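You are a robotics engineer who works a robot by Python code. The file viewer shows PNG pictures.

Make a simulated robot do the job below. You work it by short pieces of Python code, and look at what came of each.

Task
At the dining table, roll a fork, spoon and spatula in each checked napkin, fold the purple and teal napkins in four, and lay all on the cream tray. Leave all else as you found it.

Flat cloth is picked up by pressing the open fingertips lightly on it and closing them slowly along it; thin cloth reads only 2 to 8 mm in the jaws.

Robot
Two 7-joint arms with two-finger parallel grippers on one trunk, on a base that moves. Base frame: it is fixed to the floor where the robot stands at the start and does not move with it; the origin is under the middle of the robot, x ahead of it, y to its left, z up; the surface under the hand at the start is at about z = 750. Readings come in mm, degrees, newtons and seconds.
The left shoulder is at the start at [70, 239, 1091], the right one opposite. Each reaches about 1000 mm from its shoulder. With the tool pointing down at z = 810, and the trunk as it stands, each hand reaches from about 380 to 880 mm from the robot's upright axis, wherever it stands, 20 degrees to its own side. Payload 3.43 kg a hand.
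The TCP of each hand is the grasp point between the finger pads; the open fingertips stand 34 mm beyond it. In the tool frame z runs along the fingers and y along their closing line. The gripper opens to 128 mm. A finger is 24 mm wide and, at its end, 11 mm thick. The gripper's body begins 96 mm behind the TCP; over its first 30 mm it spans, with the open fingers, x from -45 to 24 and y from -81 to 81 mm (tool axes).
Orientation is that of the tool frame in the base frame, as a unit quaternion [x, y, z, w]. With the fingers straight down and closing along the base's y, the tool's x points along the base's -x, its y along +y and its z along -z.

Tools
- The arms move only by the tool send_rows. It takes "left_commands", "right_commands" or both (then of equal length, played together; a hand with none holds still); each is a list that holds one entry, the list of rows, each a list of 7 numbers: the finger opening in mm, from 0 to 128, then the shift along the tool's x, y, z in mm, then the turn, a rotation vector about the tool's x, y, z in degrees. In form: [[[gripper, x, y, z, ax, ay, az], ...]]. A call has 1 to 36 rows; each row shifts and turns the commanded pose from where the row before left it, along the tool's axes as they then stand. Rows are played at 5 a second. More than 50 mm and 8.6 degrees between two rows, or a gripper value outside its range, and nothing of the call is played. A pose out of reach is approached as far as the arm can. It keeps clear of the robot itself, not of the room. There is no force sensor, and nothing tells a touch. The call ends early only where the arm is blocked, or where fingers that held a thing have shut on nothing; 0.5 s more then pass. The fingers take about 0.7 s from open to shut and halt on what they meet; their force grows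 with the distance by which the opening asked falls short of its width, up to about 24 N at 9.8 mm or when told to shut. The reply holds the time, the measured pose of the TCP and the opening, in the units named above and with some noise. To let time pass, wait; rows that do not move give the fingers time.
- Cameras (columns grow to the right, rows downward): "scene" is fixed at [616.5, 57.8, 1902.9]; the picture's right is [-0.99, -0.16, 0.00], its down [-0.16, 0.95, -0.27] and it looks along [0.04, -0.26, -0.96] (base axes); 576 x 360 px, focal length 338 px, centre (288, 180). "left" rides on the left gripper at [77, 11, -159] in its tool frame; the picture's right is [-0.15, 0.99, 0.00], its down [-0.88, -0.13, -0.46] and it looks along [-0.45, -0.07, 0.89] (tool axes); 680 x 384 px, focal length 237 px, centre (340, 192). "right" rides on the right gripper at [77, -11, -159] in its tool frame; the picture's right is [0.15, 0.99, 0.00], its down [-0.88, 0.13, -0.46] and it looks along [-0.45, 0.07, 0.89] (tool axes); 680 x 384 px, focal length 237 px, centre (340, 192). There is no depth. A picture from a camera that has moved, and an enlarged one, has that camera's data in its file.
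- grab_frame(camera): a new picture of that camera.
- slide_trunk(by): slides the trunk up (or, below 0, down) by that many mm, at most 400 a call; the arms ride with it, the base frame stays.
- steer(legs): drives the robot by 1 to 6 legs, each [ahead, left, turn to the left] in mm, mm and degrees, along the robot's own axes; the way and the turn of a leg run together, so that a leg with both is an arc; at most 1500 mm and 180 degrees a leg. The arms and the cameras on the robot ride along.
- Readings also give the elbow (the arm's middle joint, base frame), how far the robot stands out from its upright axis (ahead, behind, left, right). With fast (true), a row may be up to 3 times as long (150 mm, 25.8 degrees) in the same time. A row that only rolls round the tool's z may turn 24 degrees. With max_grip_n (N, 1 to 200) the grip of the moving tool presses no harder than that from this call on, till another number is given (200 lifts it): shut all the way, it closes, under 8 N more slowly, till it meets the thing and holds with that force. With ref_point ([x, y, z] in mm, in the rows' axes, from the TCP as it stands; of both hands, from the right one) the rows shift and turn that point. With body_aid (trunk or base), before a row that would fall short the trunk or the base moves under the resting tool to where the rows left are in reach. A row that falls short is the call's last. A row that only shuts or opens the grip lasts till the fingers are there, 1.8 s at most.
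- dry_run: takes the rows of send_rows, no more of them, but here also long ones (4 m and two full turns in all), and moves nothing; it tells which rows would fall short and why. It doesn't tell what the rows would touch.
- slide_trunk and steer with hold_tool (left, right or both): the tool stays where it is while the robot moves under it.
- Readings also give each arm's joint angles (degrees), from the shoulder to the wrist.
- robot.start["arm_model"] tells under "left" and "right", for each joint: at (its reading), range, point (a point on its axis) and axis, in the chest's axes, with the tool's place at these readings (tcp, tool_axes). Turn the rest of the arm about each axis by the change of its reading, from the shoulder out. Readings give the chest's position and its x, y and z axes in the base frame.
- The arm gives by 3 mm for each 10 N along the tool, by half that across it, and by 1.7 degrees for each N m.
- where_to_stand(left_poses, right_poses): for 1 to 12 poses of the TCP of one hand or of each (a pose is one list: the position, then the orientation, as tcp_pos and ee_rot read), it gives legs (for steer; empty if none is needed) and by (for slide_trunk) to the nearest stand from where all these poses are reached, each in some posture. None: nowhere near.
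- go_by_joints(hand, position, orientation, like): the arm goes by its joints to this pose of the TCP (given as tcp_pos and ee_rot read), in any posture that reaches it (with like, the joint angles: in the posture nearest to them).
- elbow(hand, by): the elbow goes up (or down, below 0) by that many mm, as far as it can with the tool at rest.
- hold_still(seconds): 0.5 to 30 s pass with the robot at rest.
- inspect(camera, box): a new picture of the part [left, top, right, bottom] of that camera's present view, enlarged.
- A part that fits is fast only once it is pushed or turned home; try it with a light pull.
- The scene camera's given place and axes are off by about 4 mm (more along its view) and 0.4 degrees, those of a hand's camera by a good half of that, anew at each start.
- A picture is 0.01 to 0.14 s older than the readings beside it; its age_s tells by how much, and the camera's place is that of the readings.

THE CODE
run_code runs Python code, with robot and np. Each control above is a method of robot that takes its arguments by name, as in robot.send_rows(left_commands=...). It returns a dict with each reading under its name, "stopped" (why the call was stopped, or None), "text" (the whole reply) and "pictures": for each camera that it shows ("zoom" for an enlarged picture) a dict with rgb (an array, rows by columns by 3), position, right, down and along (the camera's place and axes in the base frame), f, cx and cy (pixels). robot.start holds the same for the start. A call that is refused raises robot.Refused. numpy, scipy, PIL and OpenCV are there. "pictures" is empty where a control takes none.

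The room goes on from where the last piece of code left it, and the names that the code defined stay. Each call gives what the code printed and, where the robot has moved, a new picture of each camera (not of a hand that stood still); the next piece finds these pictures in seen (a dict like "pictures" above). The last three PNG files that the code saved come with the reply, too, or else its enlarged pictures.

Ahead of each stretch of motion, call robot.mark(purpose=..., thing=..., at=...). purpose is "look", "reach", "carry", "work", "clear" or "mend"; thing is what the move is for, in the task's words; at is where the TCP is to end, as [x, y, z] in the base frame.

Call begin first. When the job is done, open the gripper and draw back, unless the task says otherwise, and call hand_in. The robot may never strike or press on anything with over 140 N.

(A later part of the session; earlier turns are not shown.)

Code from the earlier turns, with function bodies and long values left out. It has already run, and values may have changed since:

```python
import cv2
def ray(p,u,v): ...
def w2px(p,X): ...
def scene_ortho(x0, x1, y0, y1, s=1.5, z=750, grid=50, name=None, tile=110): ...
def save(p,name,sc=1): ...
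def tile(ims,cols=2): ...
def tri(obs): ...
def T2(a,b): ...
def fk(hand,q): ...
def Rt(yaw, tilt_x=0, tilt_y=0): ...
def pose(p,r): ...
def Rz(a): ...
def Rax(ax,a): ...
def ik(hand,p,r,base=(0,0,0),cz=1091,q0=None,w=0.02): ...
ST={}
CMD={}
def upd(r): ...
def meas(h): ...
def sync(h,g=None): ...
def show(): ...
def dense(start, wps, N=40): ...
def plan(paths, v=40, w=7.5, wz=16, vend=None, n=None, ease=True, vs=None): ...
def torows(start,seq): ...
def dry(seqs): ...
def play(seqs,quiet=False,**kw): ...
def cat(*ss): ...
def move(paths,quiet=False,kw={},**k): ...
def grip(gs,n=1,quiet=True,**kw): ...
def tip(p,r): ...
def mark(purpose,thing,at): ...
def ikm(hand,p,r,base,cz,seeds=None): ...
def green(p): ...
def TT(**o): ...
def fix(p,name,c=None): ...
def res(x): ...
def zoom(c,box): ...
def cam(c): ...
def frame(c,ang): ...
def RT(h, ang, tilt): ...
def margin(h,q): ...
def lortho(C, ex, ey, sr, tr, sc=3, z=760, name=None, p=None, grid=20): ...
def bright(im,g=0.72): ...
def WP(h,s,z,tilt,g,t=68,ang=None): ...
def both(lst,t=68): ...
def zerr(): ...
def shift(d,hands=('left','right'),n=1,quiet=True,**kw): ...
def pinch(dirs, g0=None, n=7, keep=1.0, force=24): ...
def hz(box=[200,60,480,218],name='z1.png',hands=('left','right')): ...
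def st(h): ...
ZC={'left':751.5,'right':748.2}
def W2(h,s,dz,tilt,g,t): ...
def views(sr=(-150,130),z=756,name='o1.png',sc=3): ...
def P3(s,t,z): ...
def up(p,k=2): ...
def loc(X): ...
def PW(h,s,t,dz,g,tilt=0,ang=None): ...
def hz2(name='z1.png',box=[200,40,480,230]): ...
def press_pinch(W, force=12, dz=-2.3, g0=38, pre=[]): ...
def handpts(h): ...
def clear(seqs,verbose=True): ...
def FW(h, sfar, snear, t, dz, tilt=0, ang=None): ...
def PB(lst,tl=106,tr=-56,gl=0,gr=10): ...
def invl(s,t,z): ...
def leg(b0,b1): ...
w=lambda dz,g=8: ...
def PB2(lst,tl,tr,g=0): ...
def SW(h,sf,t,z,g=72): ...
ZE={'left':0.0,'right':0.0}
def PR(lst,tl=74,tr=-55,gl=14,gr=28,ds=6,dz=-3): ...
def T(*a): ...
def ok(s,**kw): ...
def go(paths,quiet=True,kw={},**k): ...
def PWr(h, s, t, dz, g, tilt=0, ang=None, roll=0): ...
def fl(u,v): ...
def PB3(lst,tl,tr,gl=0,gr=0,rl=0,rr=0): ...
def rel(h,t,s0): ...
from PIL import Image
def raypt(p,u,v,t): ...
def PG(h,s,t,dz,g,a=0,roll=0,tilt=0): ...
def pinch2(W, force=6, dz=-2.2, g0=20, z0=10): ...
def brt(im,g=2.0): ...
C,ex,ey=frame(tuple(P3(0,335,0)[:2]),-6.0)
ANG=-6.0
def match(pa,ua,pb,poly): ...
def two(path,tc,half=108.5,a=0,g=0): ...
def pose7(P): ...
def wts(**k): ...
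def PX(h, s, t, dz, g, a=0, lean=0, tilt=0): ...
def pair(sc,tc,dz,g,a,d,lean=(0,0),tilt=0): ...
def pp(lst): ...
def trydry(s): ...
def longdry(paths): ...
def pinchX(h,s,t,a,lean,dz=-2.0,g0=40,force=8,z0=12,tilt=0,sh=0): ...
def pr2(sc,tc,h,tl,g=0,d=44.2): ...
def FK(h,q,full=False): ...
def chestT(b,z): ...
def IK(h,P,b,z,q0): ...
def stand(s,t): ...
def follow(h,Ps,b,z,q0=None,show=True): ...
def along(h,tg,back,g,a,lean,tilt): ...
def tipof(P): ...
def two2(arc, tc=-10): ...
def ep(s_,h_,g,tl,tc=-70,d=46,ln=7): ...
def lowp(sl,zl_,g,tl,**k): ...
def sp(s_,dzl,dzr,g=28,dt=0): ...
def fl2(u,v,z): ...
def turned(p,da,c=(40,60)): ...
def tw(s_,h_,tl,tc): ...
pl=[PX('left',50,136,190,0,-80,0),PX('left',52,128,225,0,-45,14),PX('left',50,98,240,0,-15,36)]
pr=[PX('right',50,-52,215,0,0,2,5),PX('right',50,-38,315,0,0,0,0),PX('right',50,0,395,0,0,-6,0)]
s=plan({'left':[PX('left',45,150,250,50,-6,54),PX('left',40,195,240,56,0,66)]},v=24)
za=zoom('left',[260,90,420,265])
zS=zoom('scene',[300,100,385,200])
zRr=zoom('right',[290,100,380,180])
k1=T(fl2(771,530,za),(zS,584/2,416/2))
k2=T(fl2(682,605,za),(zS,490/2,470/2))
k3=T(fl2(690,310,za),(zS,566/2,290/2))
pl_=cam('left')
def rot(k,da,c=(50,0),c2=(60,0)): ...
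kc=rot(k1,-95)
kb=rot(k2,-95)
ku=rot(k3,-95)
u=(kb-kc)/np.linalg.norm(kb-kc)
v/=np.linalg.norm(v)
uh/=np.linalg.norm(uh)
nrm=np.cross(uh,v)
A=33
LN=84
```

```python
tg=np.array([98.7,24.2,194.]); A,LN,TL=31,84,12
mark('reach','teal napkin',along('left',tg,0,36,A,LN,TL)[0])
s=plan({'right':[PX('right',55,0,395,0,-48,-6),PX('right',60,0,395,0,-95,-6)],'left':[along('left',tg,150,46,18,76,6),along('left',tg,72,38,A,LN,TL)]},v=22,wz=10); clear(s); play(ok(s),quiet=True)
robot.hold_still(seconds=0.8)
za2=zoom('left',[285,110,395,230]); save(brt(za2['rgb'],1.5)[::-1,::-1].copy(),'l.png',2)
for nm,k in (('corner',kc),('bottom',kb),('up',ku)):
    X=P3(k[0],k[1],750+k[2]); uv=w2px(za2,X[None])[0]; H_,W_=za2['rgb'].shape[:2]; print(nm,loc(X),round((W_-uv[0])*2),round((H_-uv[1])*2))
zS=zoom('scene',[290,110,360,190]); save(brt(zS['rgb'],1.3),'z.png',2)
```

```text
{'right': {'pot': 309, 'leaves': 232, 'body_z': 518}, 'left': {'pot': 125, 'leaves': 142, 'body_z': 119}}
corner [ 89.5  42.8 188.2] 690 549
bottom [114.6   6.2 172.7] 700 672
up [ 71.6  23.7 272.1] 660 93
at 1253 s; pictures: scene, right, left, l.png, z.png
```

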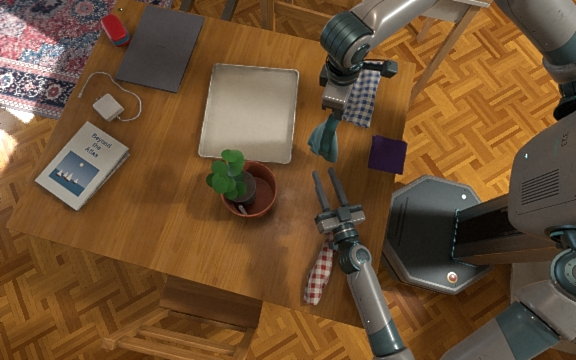

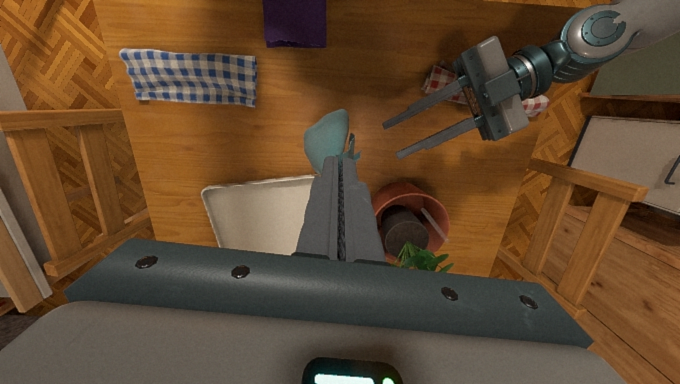

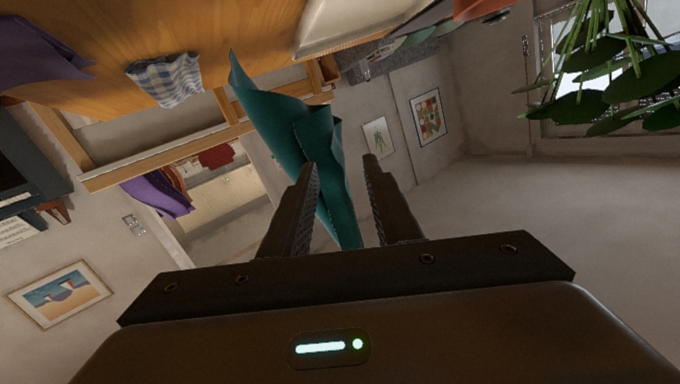

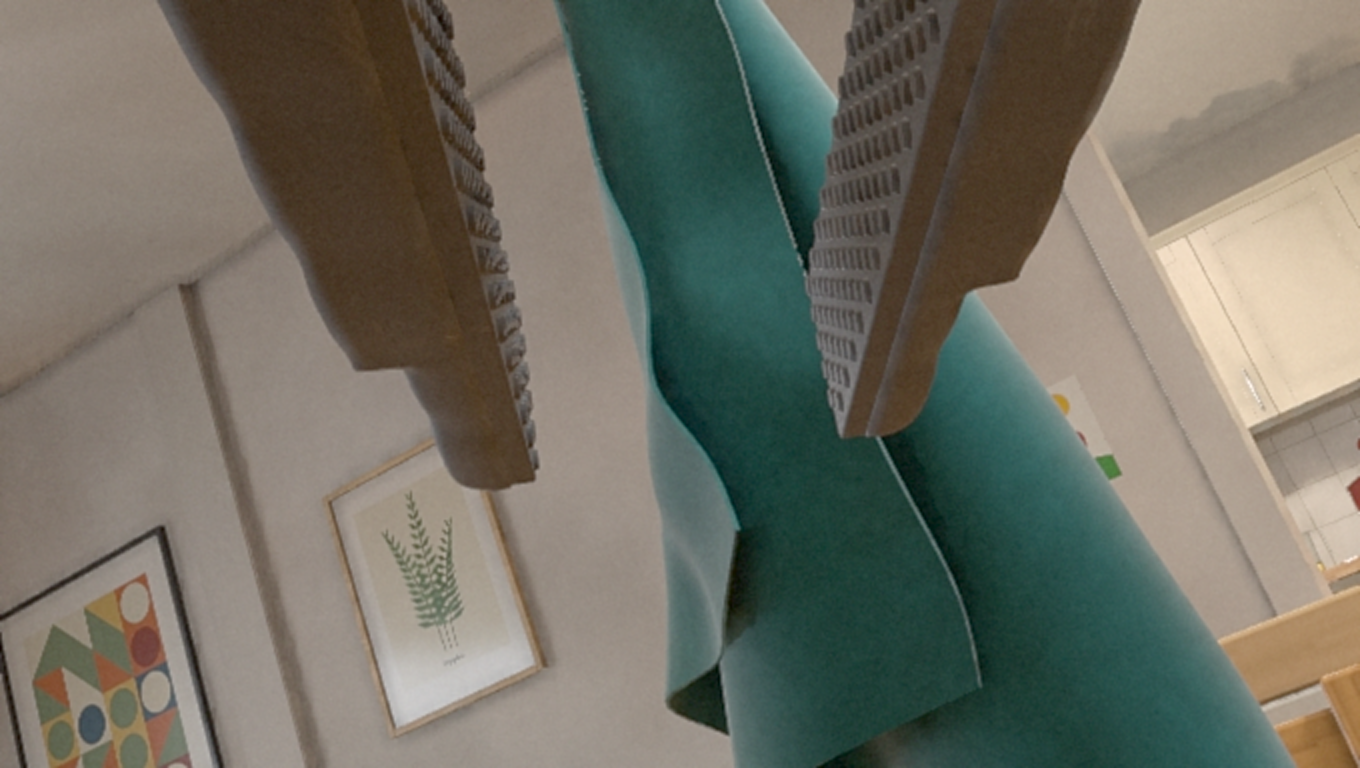

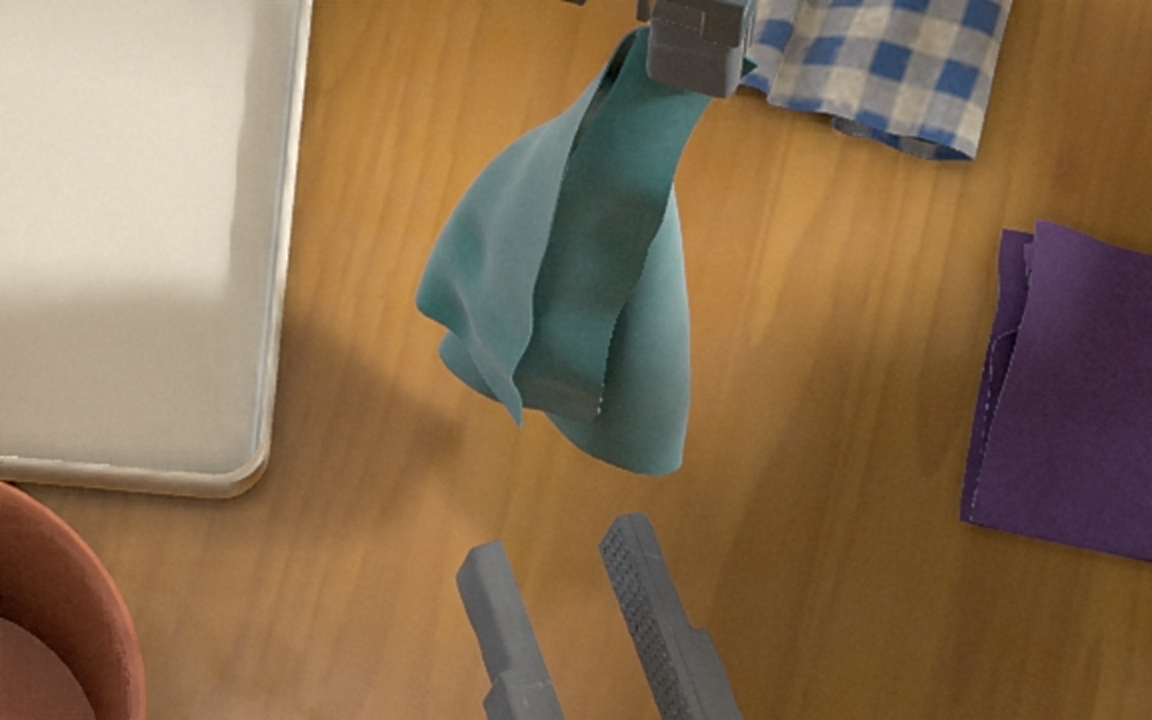

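```python
import time
print(C,ANG)
print(tg,A,LN,TL)
print({k:v for k,v in ST.items() if k not in ('pictures','text')})
pl=cam('left'); pr=cam('right'); ps=cam('scene')
save(bright(pl['rgb']),'l.png',2); save(bright(pr['rgb']),'r.png',2); save(bright(ps['rgb']),'s.png',2)
```

```text
[ 496.22609212 -330.44612126    0.        ] -6.0
[ 98.7  24.2 194. ] 31 84 12
{'stopped': None, 'time': 1252.3, 'left_tcp_pos': [549.8, -221.4, 956.6], 'left_ee_rot': [0.455, 0.585, -0.294, 0.604], 'left_opening': 39.6, 'left_joint angles': [52.7, 55.7, -74.0, 114.8, 128.2, -0.4, -75.4], 'left_elbow': [266.0, 274.0, 1028.0], 'right_tcp_pos': [558.9, -335.3, 1176.3], 'right_ee_rot': [0.094, 0.994, 0.004, -0.053], 'right_opening': 1.7, 'right_joint angles': [123.6, 5.7, -114.5, 66.0, 133.5, -90.5, 56.6], 'right_elbow': [324.0, -565.0, 1409.0], 'trunk travel left (down, up)': [-662.0, 278.0], 'robot x, y, heading': [-79.8, -268.7, -6.2], 'stands out': [720.0, 300.0, 660.0, 340.0], 'chest position': [-76.6, -267.0, 1182.8], 'chest axes': [[0.9943, -0.1062, -0.0041], [0.1062, 0.9943, -0.0013], [0.0042, 0.0009, 1.0]], 'arm_model': {'left': {'at': [100.07, 4.52, -86.89, 71.72, 98.21, -96.69, 67.76], 'range': [[-66.0, 170.0], [-23.0, 147.0], [-147.0, 147.0], [2.0, 144.0], [-164.0, 164.0], [-115.0, 115.0], [-172.0, 172.0]], 'point': [[66.3, 165.6, 0.2], [66.3, 241.7, 0.1], [192.4, 251.9, 22.9], [488.7, 243.1, 78.4], [558.5, 156.6, 96.3], [643.6, -54.0, 124.2], [644.0, -54.2, 69.2]], 'axis': [[0.0, -1.0, 0.0021], [-0.1783, 0.002, 0.984], [-0.9809, -0.0791, -0.1776], [0.1822, -0.0561, -0.9817], [-0.372, 0.9202, -0.1217], [-0.9269, -0.3753, -0.0051], [-0.0067, 0.0029, 1.0]], 'slides': [False, False, False, False, False, False, False], 'tcp': [645.2, -54.7, -111.8], 'tool_axes': [[-1.0, 0.0035, -0.0067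], [0.0035, 1.0, -0.0029], [0.0067, -0.0029, -1.0]]}, 'right': {'at': [10.54, 113.1, -6.95, 129.26, 110.78, -79.12, 33.83], 'range': [[-66.0, 170.0], [-23.0, 147.0], [-147.0, 147.0], [2.0, 144.0], [-164.0, 164.0], [-115.0, 115.0], [-172.0, 172.0]], 'point': [[66.3, -161.0, 0.9], [66.3, -237.2, 1.1], [56.9, -355.3, 50.9], [67.5, -632.4, 169.5], [174.3, -597.9, 160.7], [361.4, -473.2, 118.1], [361.4, -473.1, 63.1]], 'axis': [[0.0, -1.0, 0.0021], [-0.9825, -0.0004, -0.1862], [-0.0731, -0.919, 0.3873], [-0.0512, 0.3913, 0.9188], [0.8174, 0.545, -0.1865], [0.5546, -0.8321, -0.0008], [0.0015, 0.0019, -1.0]], 'slides': [False, False, False, False, False, False, False], 'tcp': [361.7, -472.8, -117.9], 'tool_axes': [[-1.0, 0.0026, -0.0015], [0.0026, 1.0, 0.0019], [0.0015, 0.0019, -1.0]]}}, "left joints allow a turn about the tool's z of": [310.0, -280.0], "right joints allow a turn about the tool's z of": [130.0, -240.0], 'stopped in row 7 (left hand)': 'the held thing left the tool; the commanded pose is now the measured one', 'right hand out of reach, approached as far as the arm can': 'row 7 (row 7: the arm is stretched; short by 14.0 mm and 6.0 degrees)', 'stopped in row 9 (left hand)': 'the held thing left the tool; the commanded pose is now the measured one'}
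at 1253 s; pictures: l.png, r.png, s.png
```

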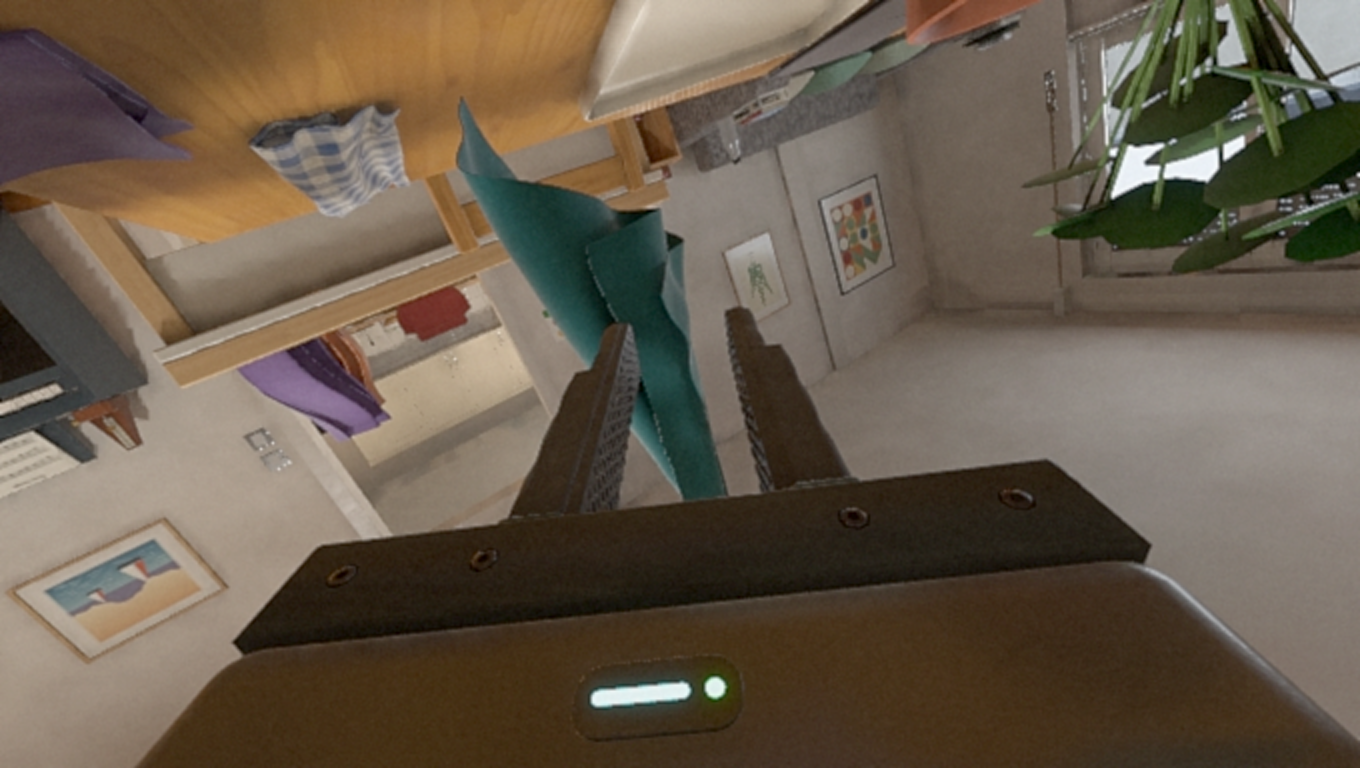

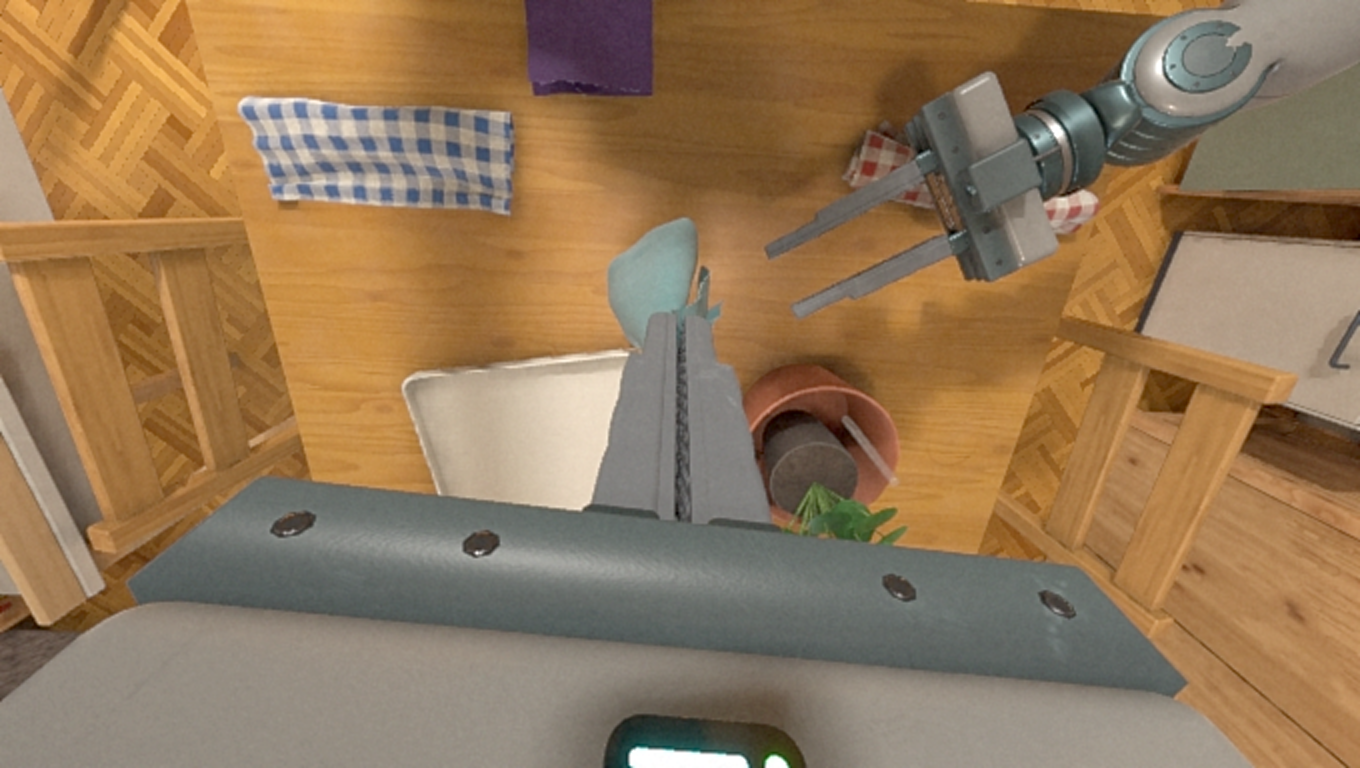

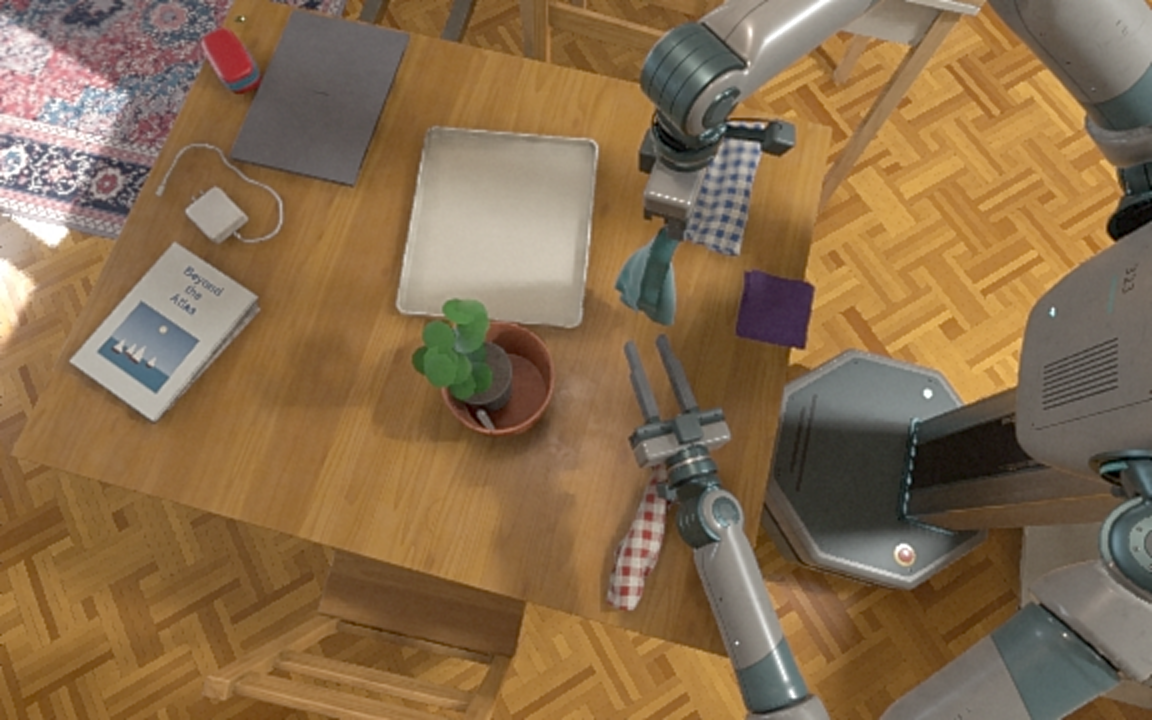

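```python
zL=zoom('left',[240,70,440,200]); zS2=zoom('scene',[296,112,366,182]); zR=zoom('right',[290,95,390,185])
for z in (zL,zS2,zR): print(z['rgb'].shape)
def markpt(z,pts,name,gamma=1.4):
    im=brt(z['rgb'],gamma); im=cv2.resize(im,None,fx=2,fy=2,interpolation=cv2.INTER_CUBIC)
    for i,q in enumerate(pts):
        uv=w2px(z,P3(q[0],q[1],750+q[2]))*2
        cv2.circle(im,(int(uv[0]),int(uv[1])),4,(255,0,0),1); cv2.putText(im,str(i),(int(uv[0])+5,int(uv[1])-5),0,0.5,(255,0,0),1)
    Image.fromarray(im).save(name)
markpt(zL,[tg],'z1.png'); markpt(zS2,[tg],'z2.png'); markpt(zR,[tg],'z3.png')
```

```text
(384, 680, 3)
(360, 576, 3)
(384, 680, 3)
at 1253 s; pictures: z1.png, z2.png, z3.png
```

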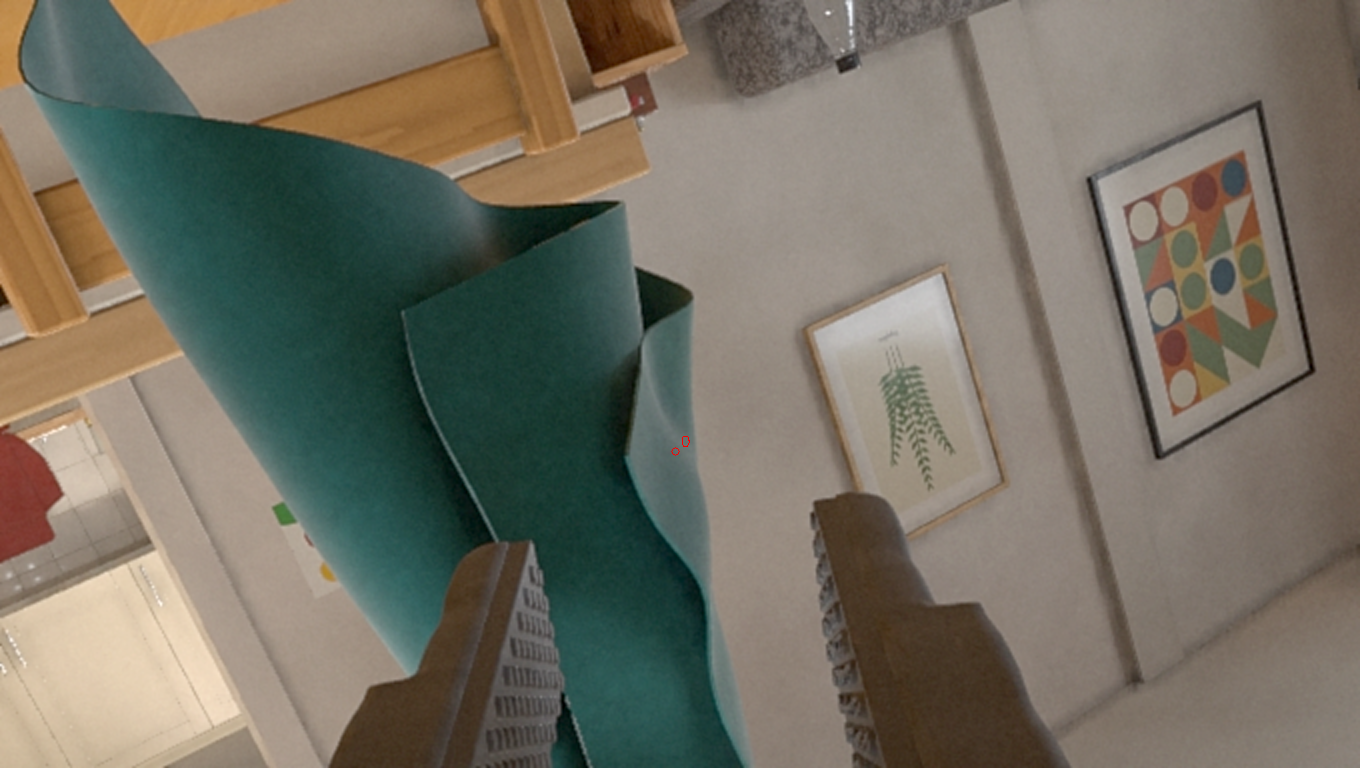

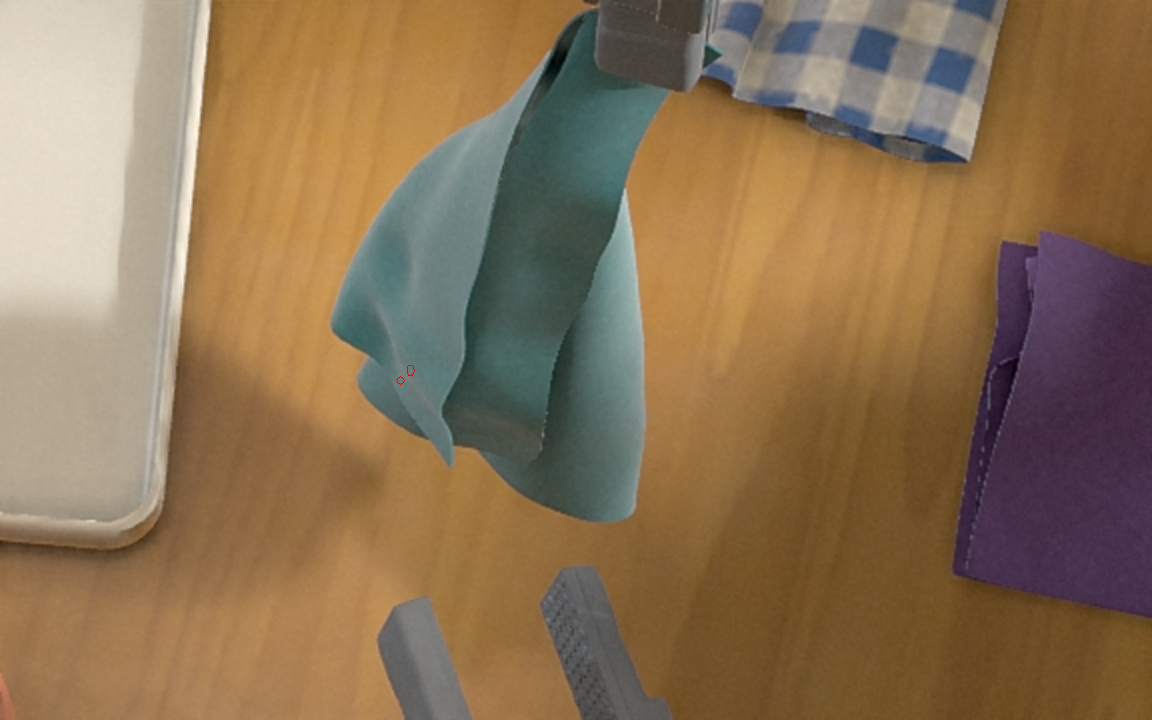

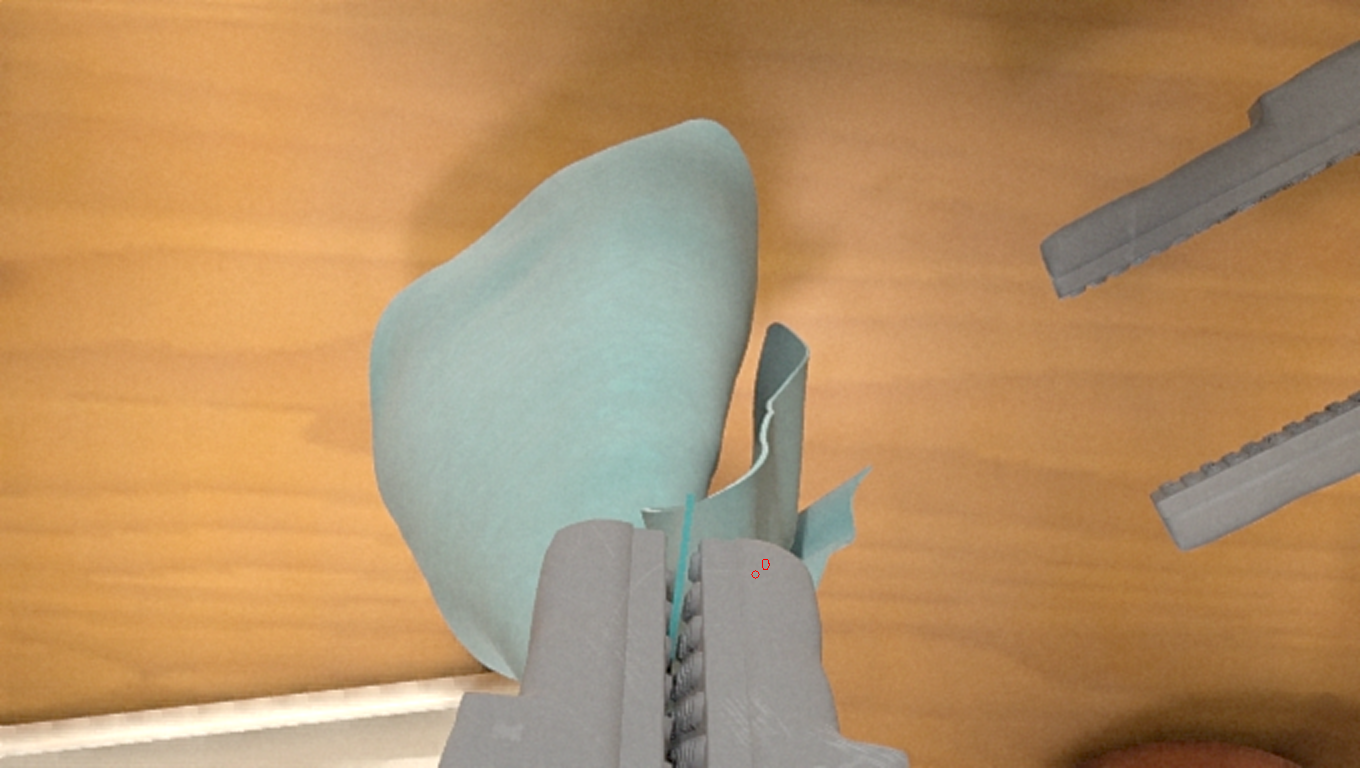

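```python
c0=T((zL,627/2,457/2),(zS2,451/2,465/2),(zR,870/2,467/2))
T((zL,627/2,457/2),(zS2,451/2,465/2)); T((zL,627/2,457/2),(zR,870/2,467/2))
c1=T((zL,403/2,311/2),(zS2,538/2,458/2),(zR,775/2,323/2))
Pt=PX('left',*tg,38,A,LN,TL)
def intool(q,P): return P[1].inv().apply(P3(q[0],q[1],750+q[2])-tipof(P)).round(1)
print('tip',loc(tipof(Pt)))
print(intool(c0,Pt),intool(c1,Pt))
# edge points
e1=T((zL,643/2,345/2),(zS2,400/2,400/2)); print(intool(e1,Pt))
e2=T((zL,692/2,295/2),(zS2,333/2,325/2)); print(intool(e2,Pt))
e3=T((zL,705/2,600/2),(zS2,466/2,350/2)); print(intool(e3,Pt))
```

```text
[ 78.   44.8 187.8] [1.2 1.2 1.3]
[ 78.8  43.9 187.7] [0.9 0.9]
[ 77.9  46.  187.1] [0.9 0.9]
[ 55.2  24.8 152.8] [3.4 3.8 2.1]
tip [ 98.7  24.2 195.5]
[  9.   -8.6 -27.5] [ 36.3 -45.  -19.2]
[ 99.1  22.9 173.5] [1.5 1.5]
[21.2 -4.9  3.6]
[124.2   3.2 170. ] [1. 1.]
[23.8  5.5 33.8]
[ 87.3  24.2 223.6] [5.6 5.6]
[-28.7  -3.7  -8.9]
at 1253 s; pictures: none, as the robot has not moved
```

```python
sh=Pt[1].apply([2,-6,-1])
Pg=(Pt[0]+sh,Pt[1],30.)
Pm=(Pg[0]-Pt[1].apply([0,0,40]),Pt[1],32.)
mark('reach','teal napkin',Pg[0])
s=plan({'left':[Pm,Pg]},vs=[20,14]); ok(s); play(s,quiet=True)
zL=zoom('left',[240,70,440,200]); zS2=zoom('scene',[296,112,366,182])
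markpt(zL,[c0],'z1.png'); markpt(zS2,[c0],'z2.png')
```

```text
at 1255 s; pictures: scene, left, z1.png, z2.png
```

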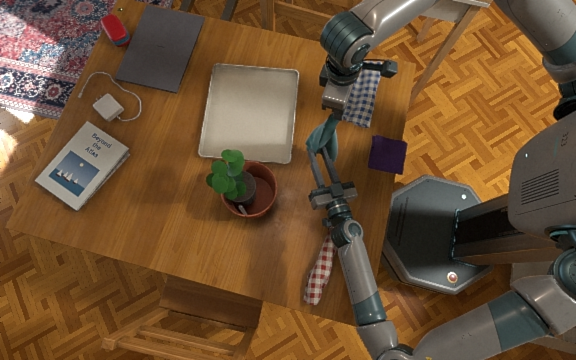

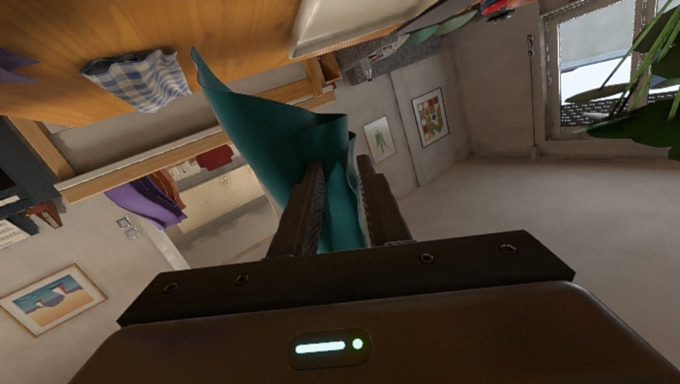

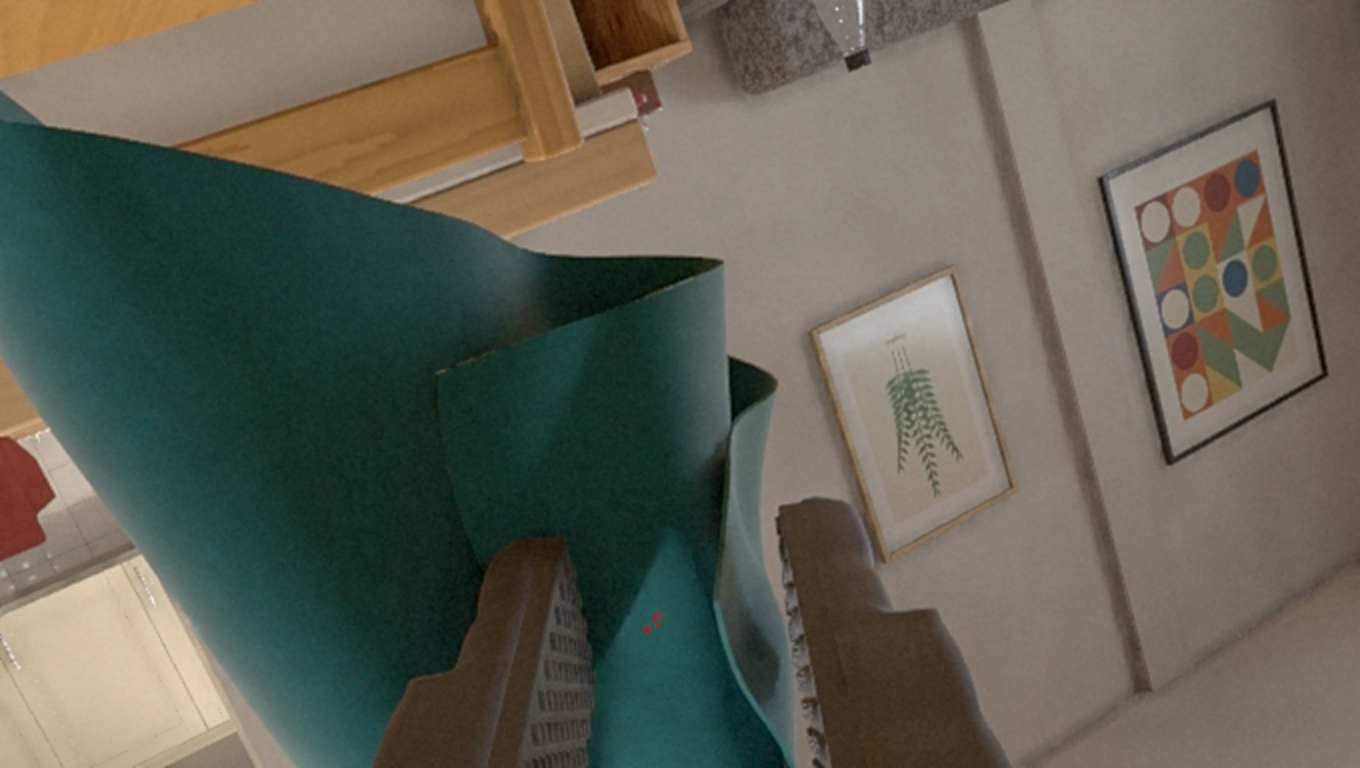

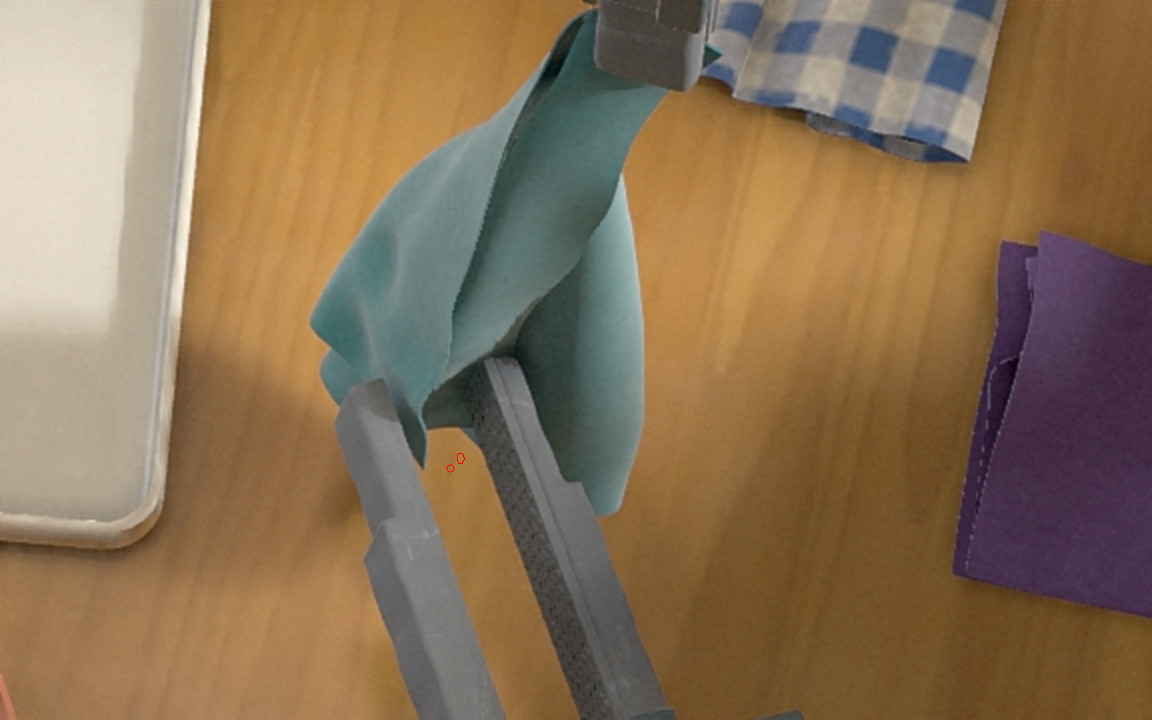

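```python
Pc=(Pg[0]+Pt[1].apply([0,6,-2]),Pt[1],0.)
mark('reach','teal napkin',Pc[0])
s=plan({'left':[Pc]},n=4); ok(s); play(s,quiet=True,max_grip_n=8)
r=robot.hold_still(seconds=0.6); upd(r)
print(ST['left_opening'],ST['right_opening'])
zL=zoom('left',[240,70,440,200]); zS2=zoom('scene',[296,112,366,182])
markpt(zL,[c0],'z1.png'); markpt(zS2,[c0],'z2.png')
```

```text
1.7 1.7
at 1257 s; pictures: scene, left, z1.png, z2.png
```

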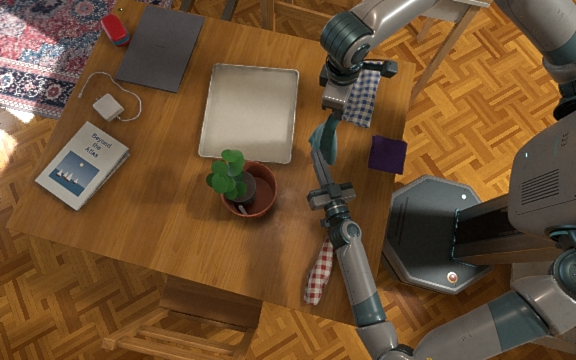

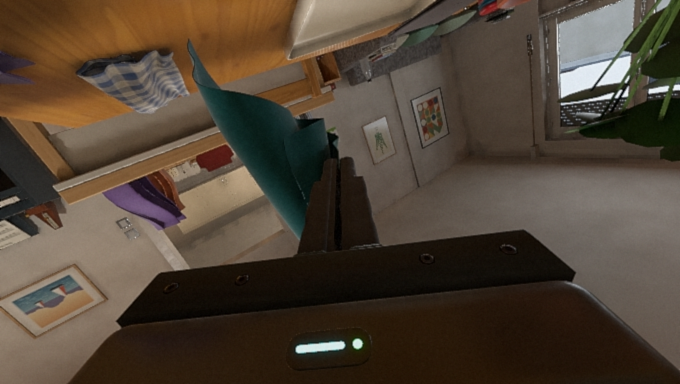

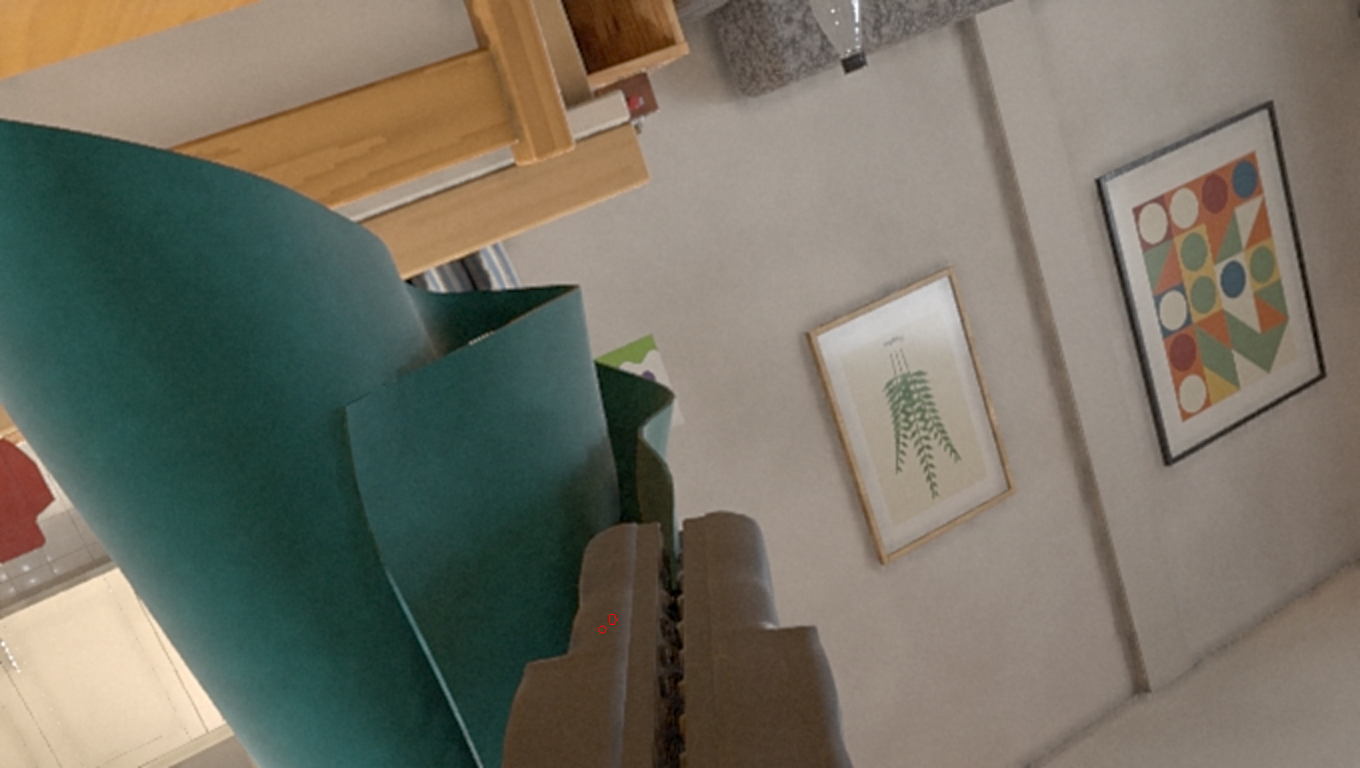

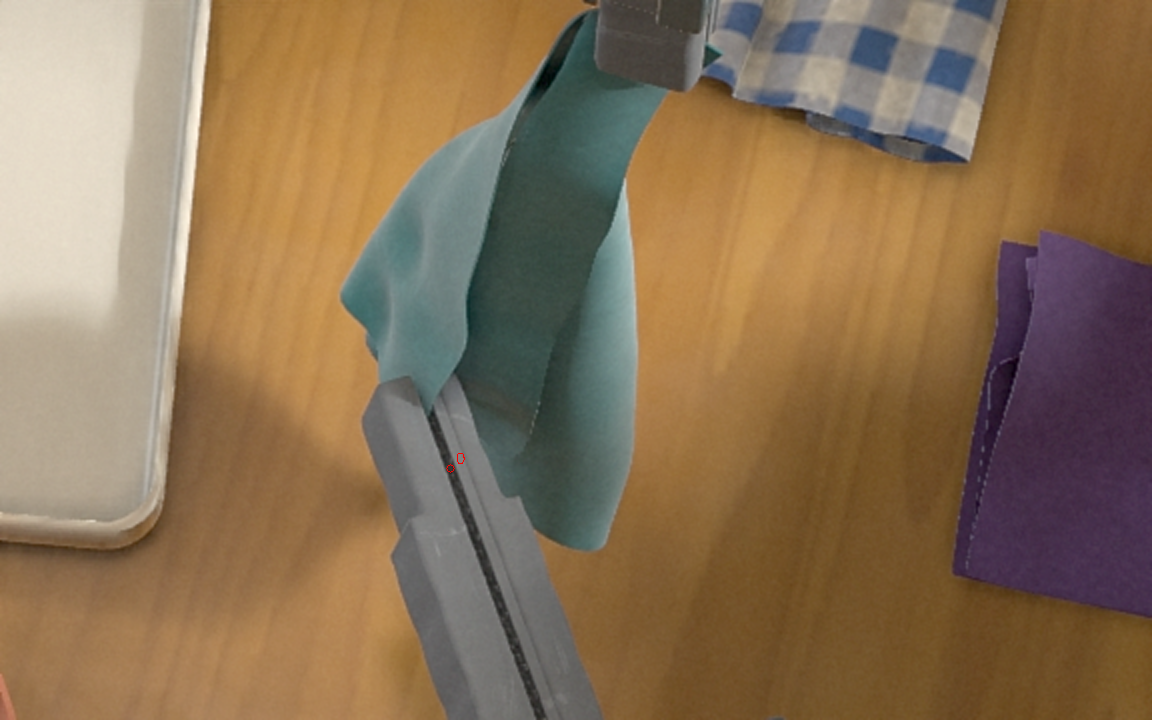

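```python
zR=zoom('right',[290,95,390,185])
cr=T((zR,690/2,494/2),(zS2,721/2,54/2))
PR0=tuple(CMD['right']); PL0=tuple(CMD['left'])
print('right corner in tool',intool(cr,PR0))
def tiploc(h,P): 
    q=loc(tipof(P)); return np.array([q[0],q[1],tipof(P)[2]-(ZC[h]-ZE[h])])
r0=tiploc('right',PR0); l0=tiploc('left',PL0); print(r0,l0,np.linalg.norm(l0-r0))
dv=l0-r0; az0=np.degrees(np.arctan2(dv[1],dv[0])); el0=np.degrees(np.arcsin(dv[2]/np.linalg.norm(dv))); D0=np.linalg.norm(dv)
def spread(k,r1=np.array([-200,30,290.]),D1=208,lr=-19,ll=3):
    rr=r0+(r1-r0)*k; rr[2]=r0[2]+(r1[2]-r0[2])*k**1.3
    az=np.radians(az0*(1-k)); el=np.radians(el0*(1-k)); D=D0+(D1-D0)*k
    lt=rr+D*np.array([np.cos(el)*np.cos(az),np.cos(el)*np.sin(az),np.sin(el)])
    return {'left':PX('left',*lt,0,A+(-90-A)*k,LN+(ll-LN)*k,TL*(1-k)),'right':PX('right',*rr,0,0-0,0,0) if False else PX('right',*rr,0,-90,0,0)} if False else {'left':PX('left',*lt,0,A+(-90-A)*k,LN+(ll-LN)*k,TL*(1-k)),'right':PX('right',*rr,0,-95+5*k,-6+(lr+6)*k,0)}
q=spread(0); print(q['left'][0]-PL0[0],q['right'][0]-PR0[0],np.degrees((q['right'][1].inv()*PR0[1]).magnitude()))
s=plan(pp([spread(k) for k in np.linspace(0.1,1,10)]),v=22,w=6); print(len(s['left'])); clear(s)
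d=dry(s)
```

```text
[ 41.2   3.6 399.9] [0.4 0.4]
right corner in tool [19.6  1.9 -4.7]
[ 60.  -0. 395.] [ 97.4         27.1        192.36115438] 207.83568450143682
[ 0.04380475 -0.0207162   0.        ] [0. 0. 0.] 1.4435178048525747e-14
25
{'left': {'pot': 102, 'leaves': 50, 'body_z': 117}, 'right': {'pot': 310, 'leaves': 238, 'body_z': 396}}
DRY: every row is in reach
at 1257 s; pictures: scene, 2062_zoom.png
```

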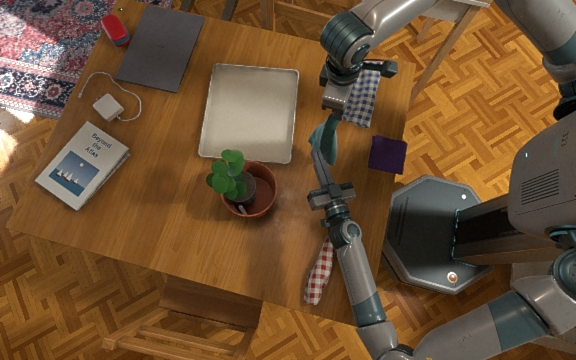

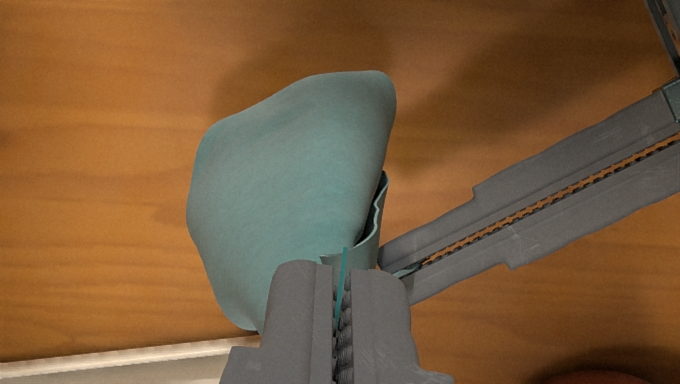

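```python
def tp(tc,h,tilt=0,D=214,sc=-93,g=0,dh=8,lr=-20,ll=3,da=0):
    return pair(sc,tc,(h,h+dh),g,-90+da,D/2,(ll,lr),tilt)
def spread(k,r1=np.array([-200,30,282.]),D1=214,lr=-20,ll=3):
    rr=r0+(r1-r0)*k; rr[2]=r0[2]+(r1[2]-r0[2])*k**1.3
    az=np.radians(az0*(1-k)); el=np.radians(el0*(1-k)-2.1*k); D=D0+(D1-D0)*k**2
    lt=rr+D*np.array([np.cos(el)*np.cos(az),np.cos(el)*np.sin(az),np.sin(el)])
    return {'left':PX('left',*lt,0,A+(-90-A)*k,LN+(ll-LN)*k,TL*(1-k)),'right':PX('right',*rr,0,-95+5*k,-6+(lr+6)*k,0)}
s=plan(pp([spread(k) for k in np.linspace(0.1,0.9,9)]+[tp(30,274)]),v=22,w=6); print(len(s['left'])); clear(s); ok(s)
mark('carry','teal napkin',s['left'][-1][0])
play(s,quiet=True); r=robot.hold_still(seconds=0.8); upd(r)
print(ST['left_opening'],ST['right_opening'],ST['left_joint angles'],ST['right_joint angles'])
save(bright(zoom('scene',[300,110,440,230])['rgb']),'z1.png',2)
save(bright(cam('left')['rgb']),'z2.png',2); save(bright(cam('right')['rgb']),'z3.png',2)
```

```text
25
{'left': {'pot': 100, 'leaves': 48, 'body_z': 117}, 'right': {'pot': 310, 'leaves': 238, 'body_z': 386}}
1.7 1.7 [105.2, 18.2, -94.3, 91.7, 106.8, -90.8, -106.7] [124.0, 9.7, -112.6, 111.5, 139.4, -67.5, 80.2]
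at 1264 s; pictures: scene, right, left, z1.png, z2.png, z3.png
```

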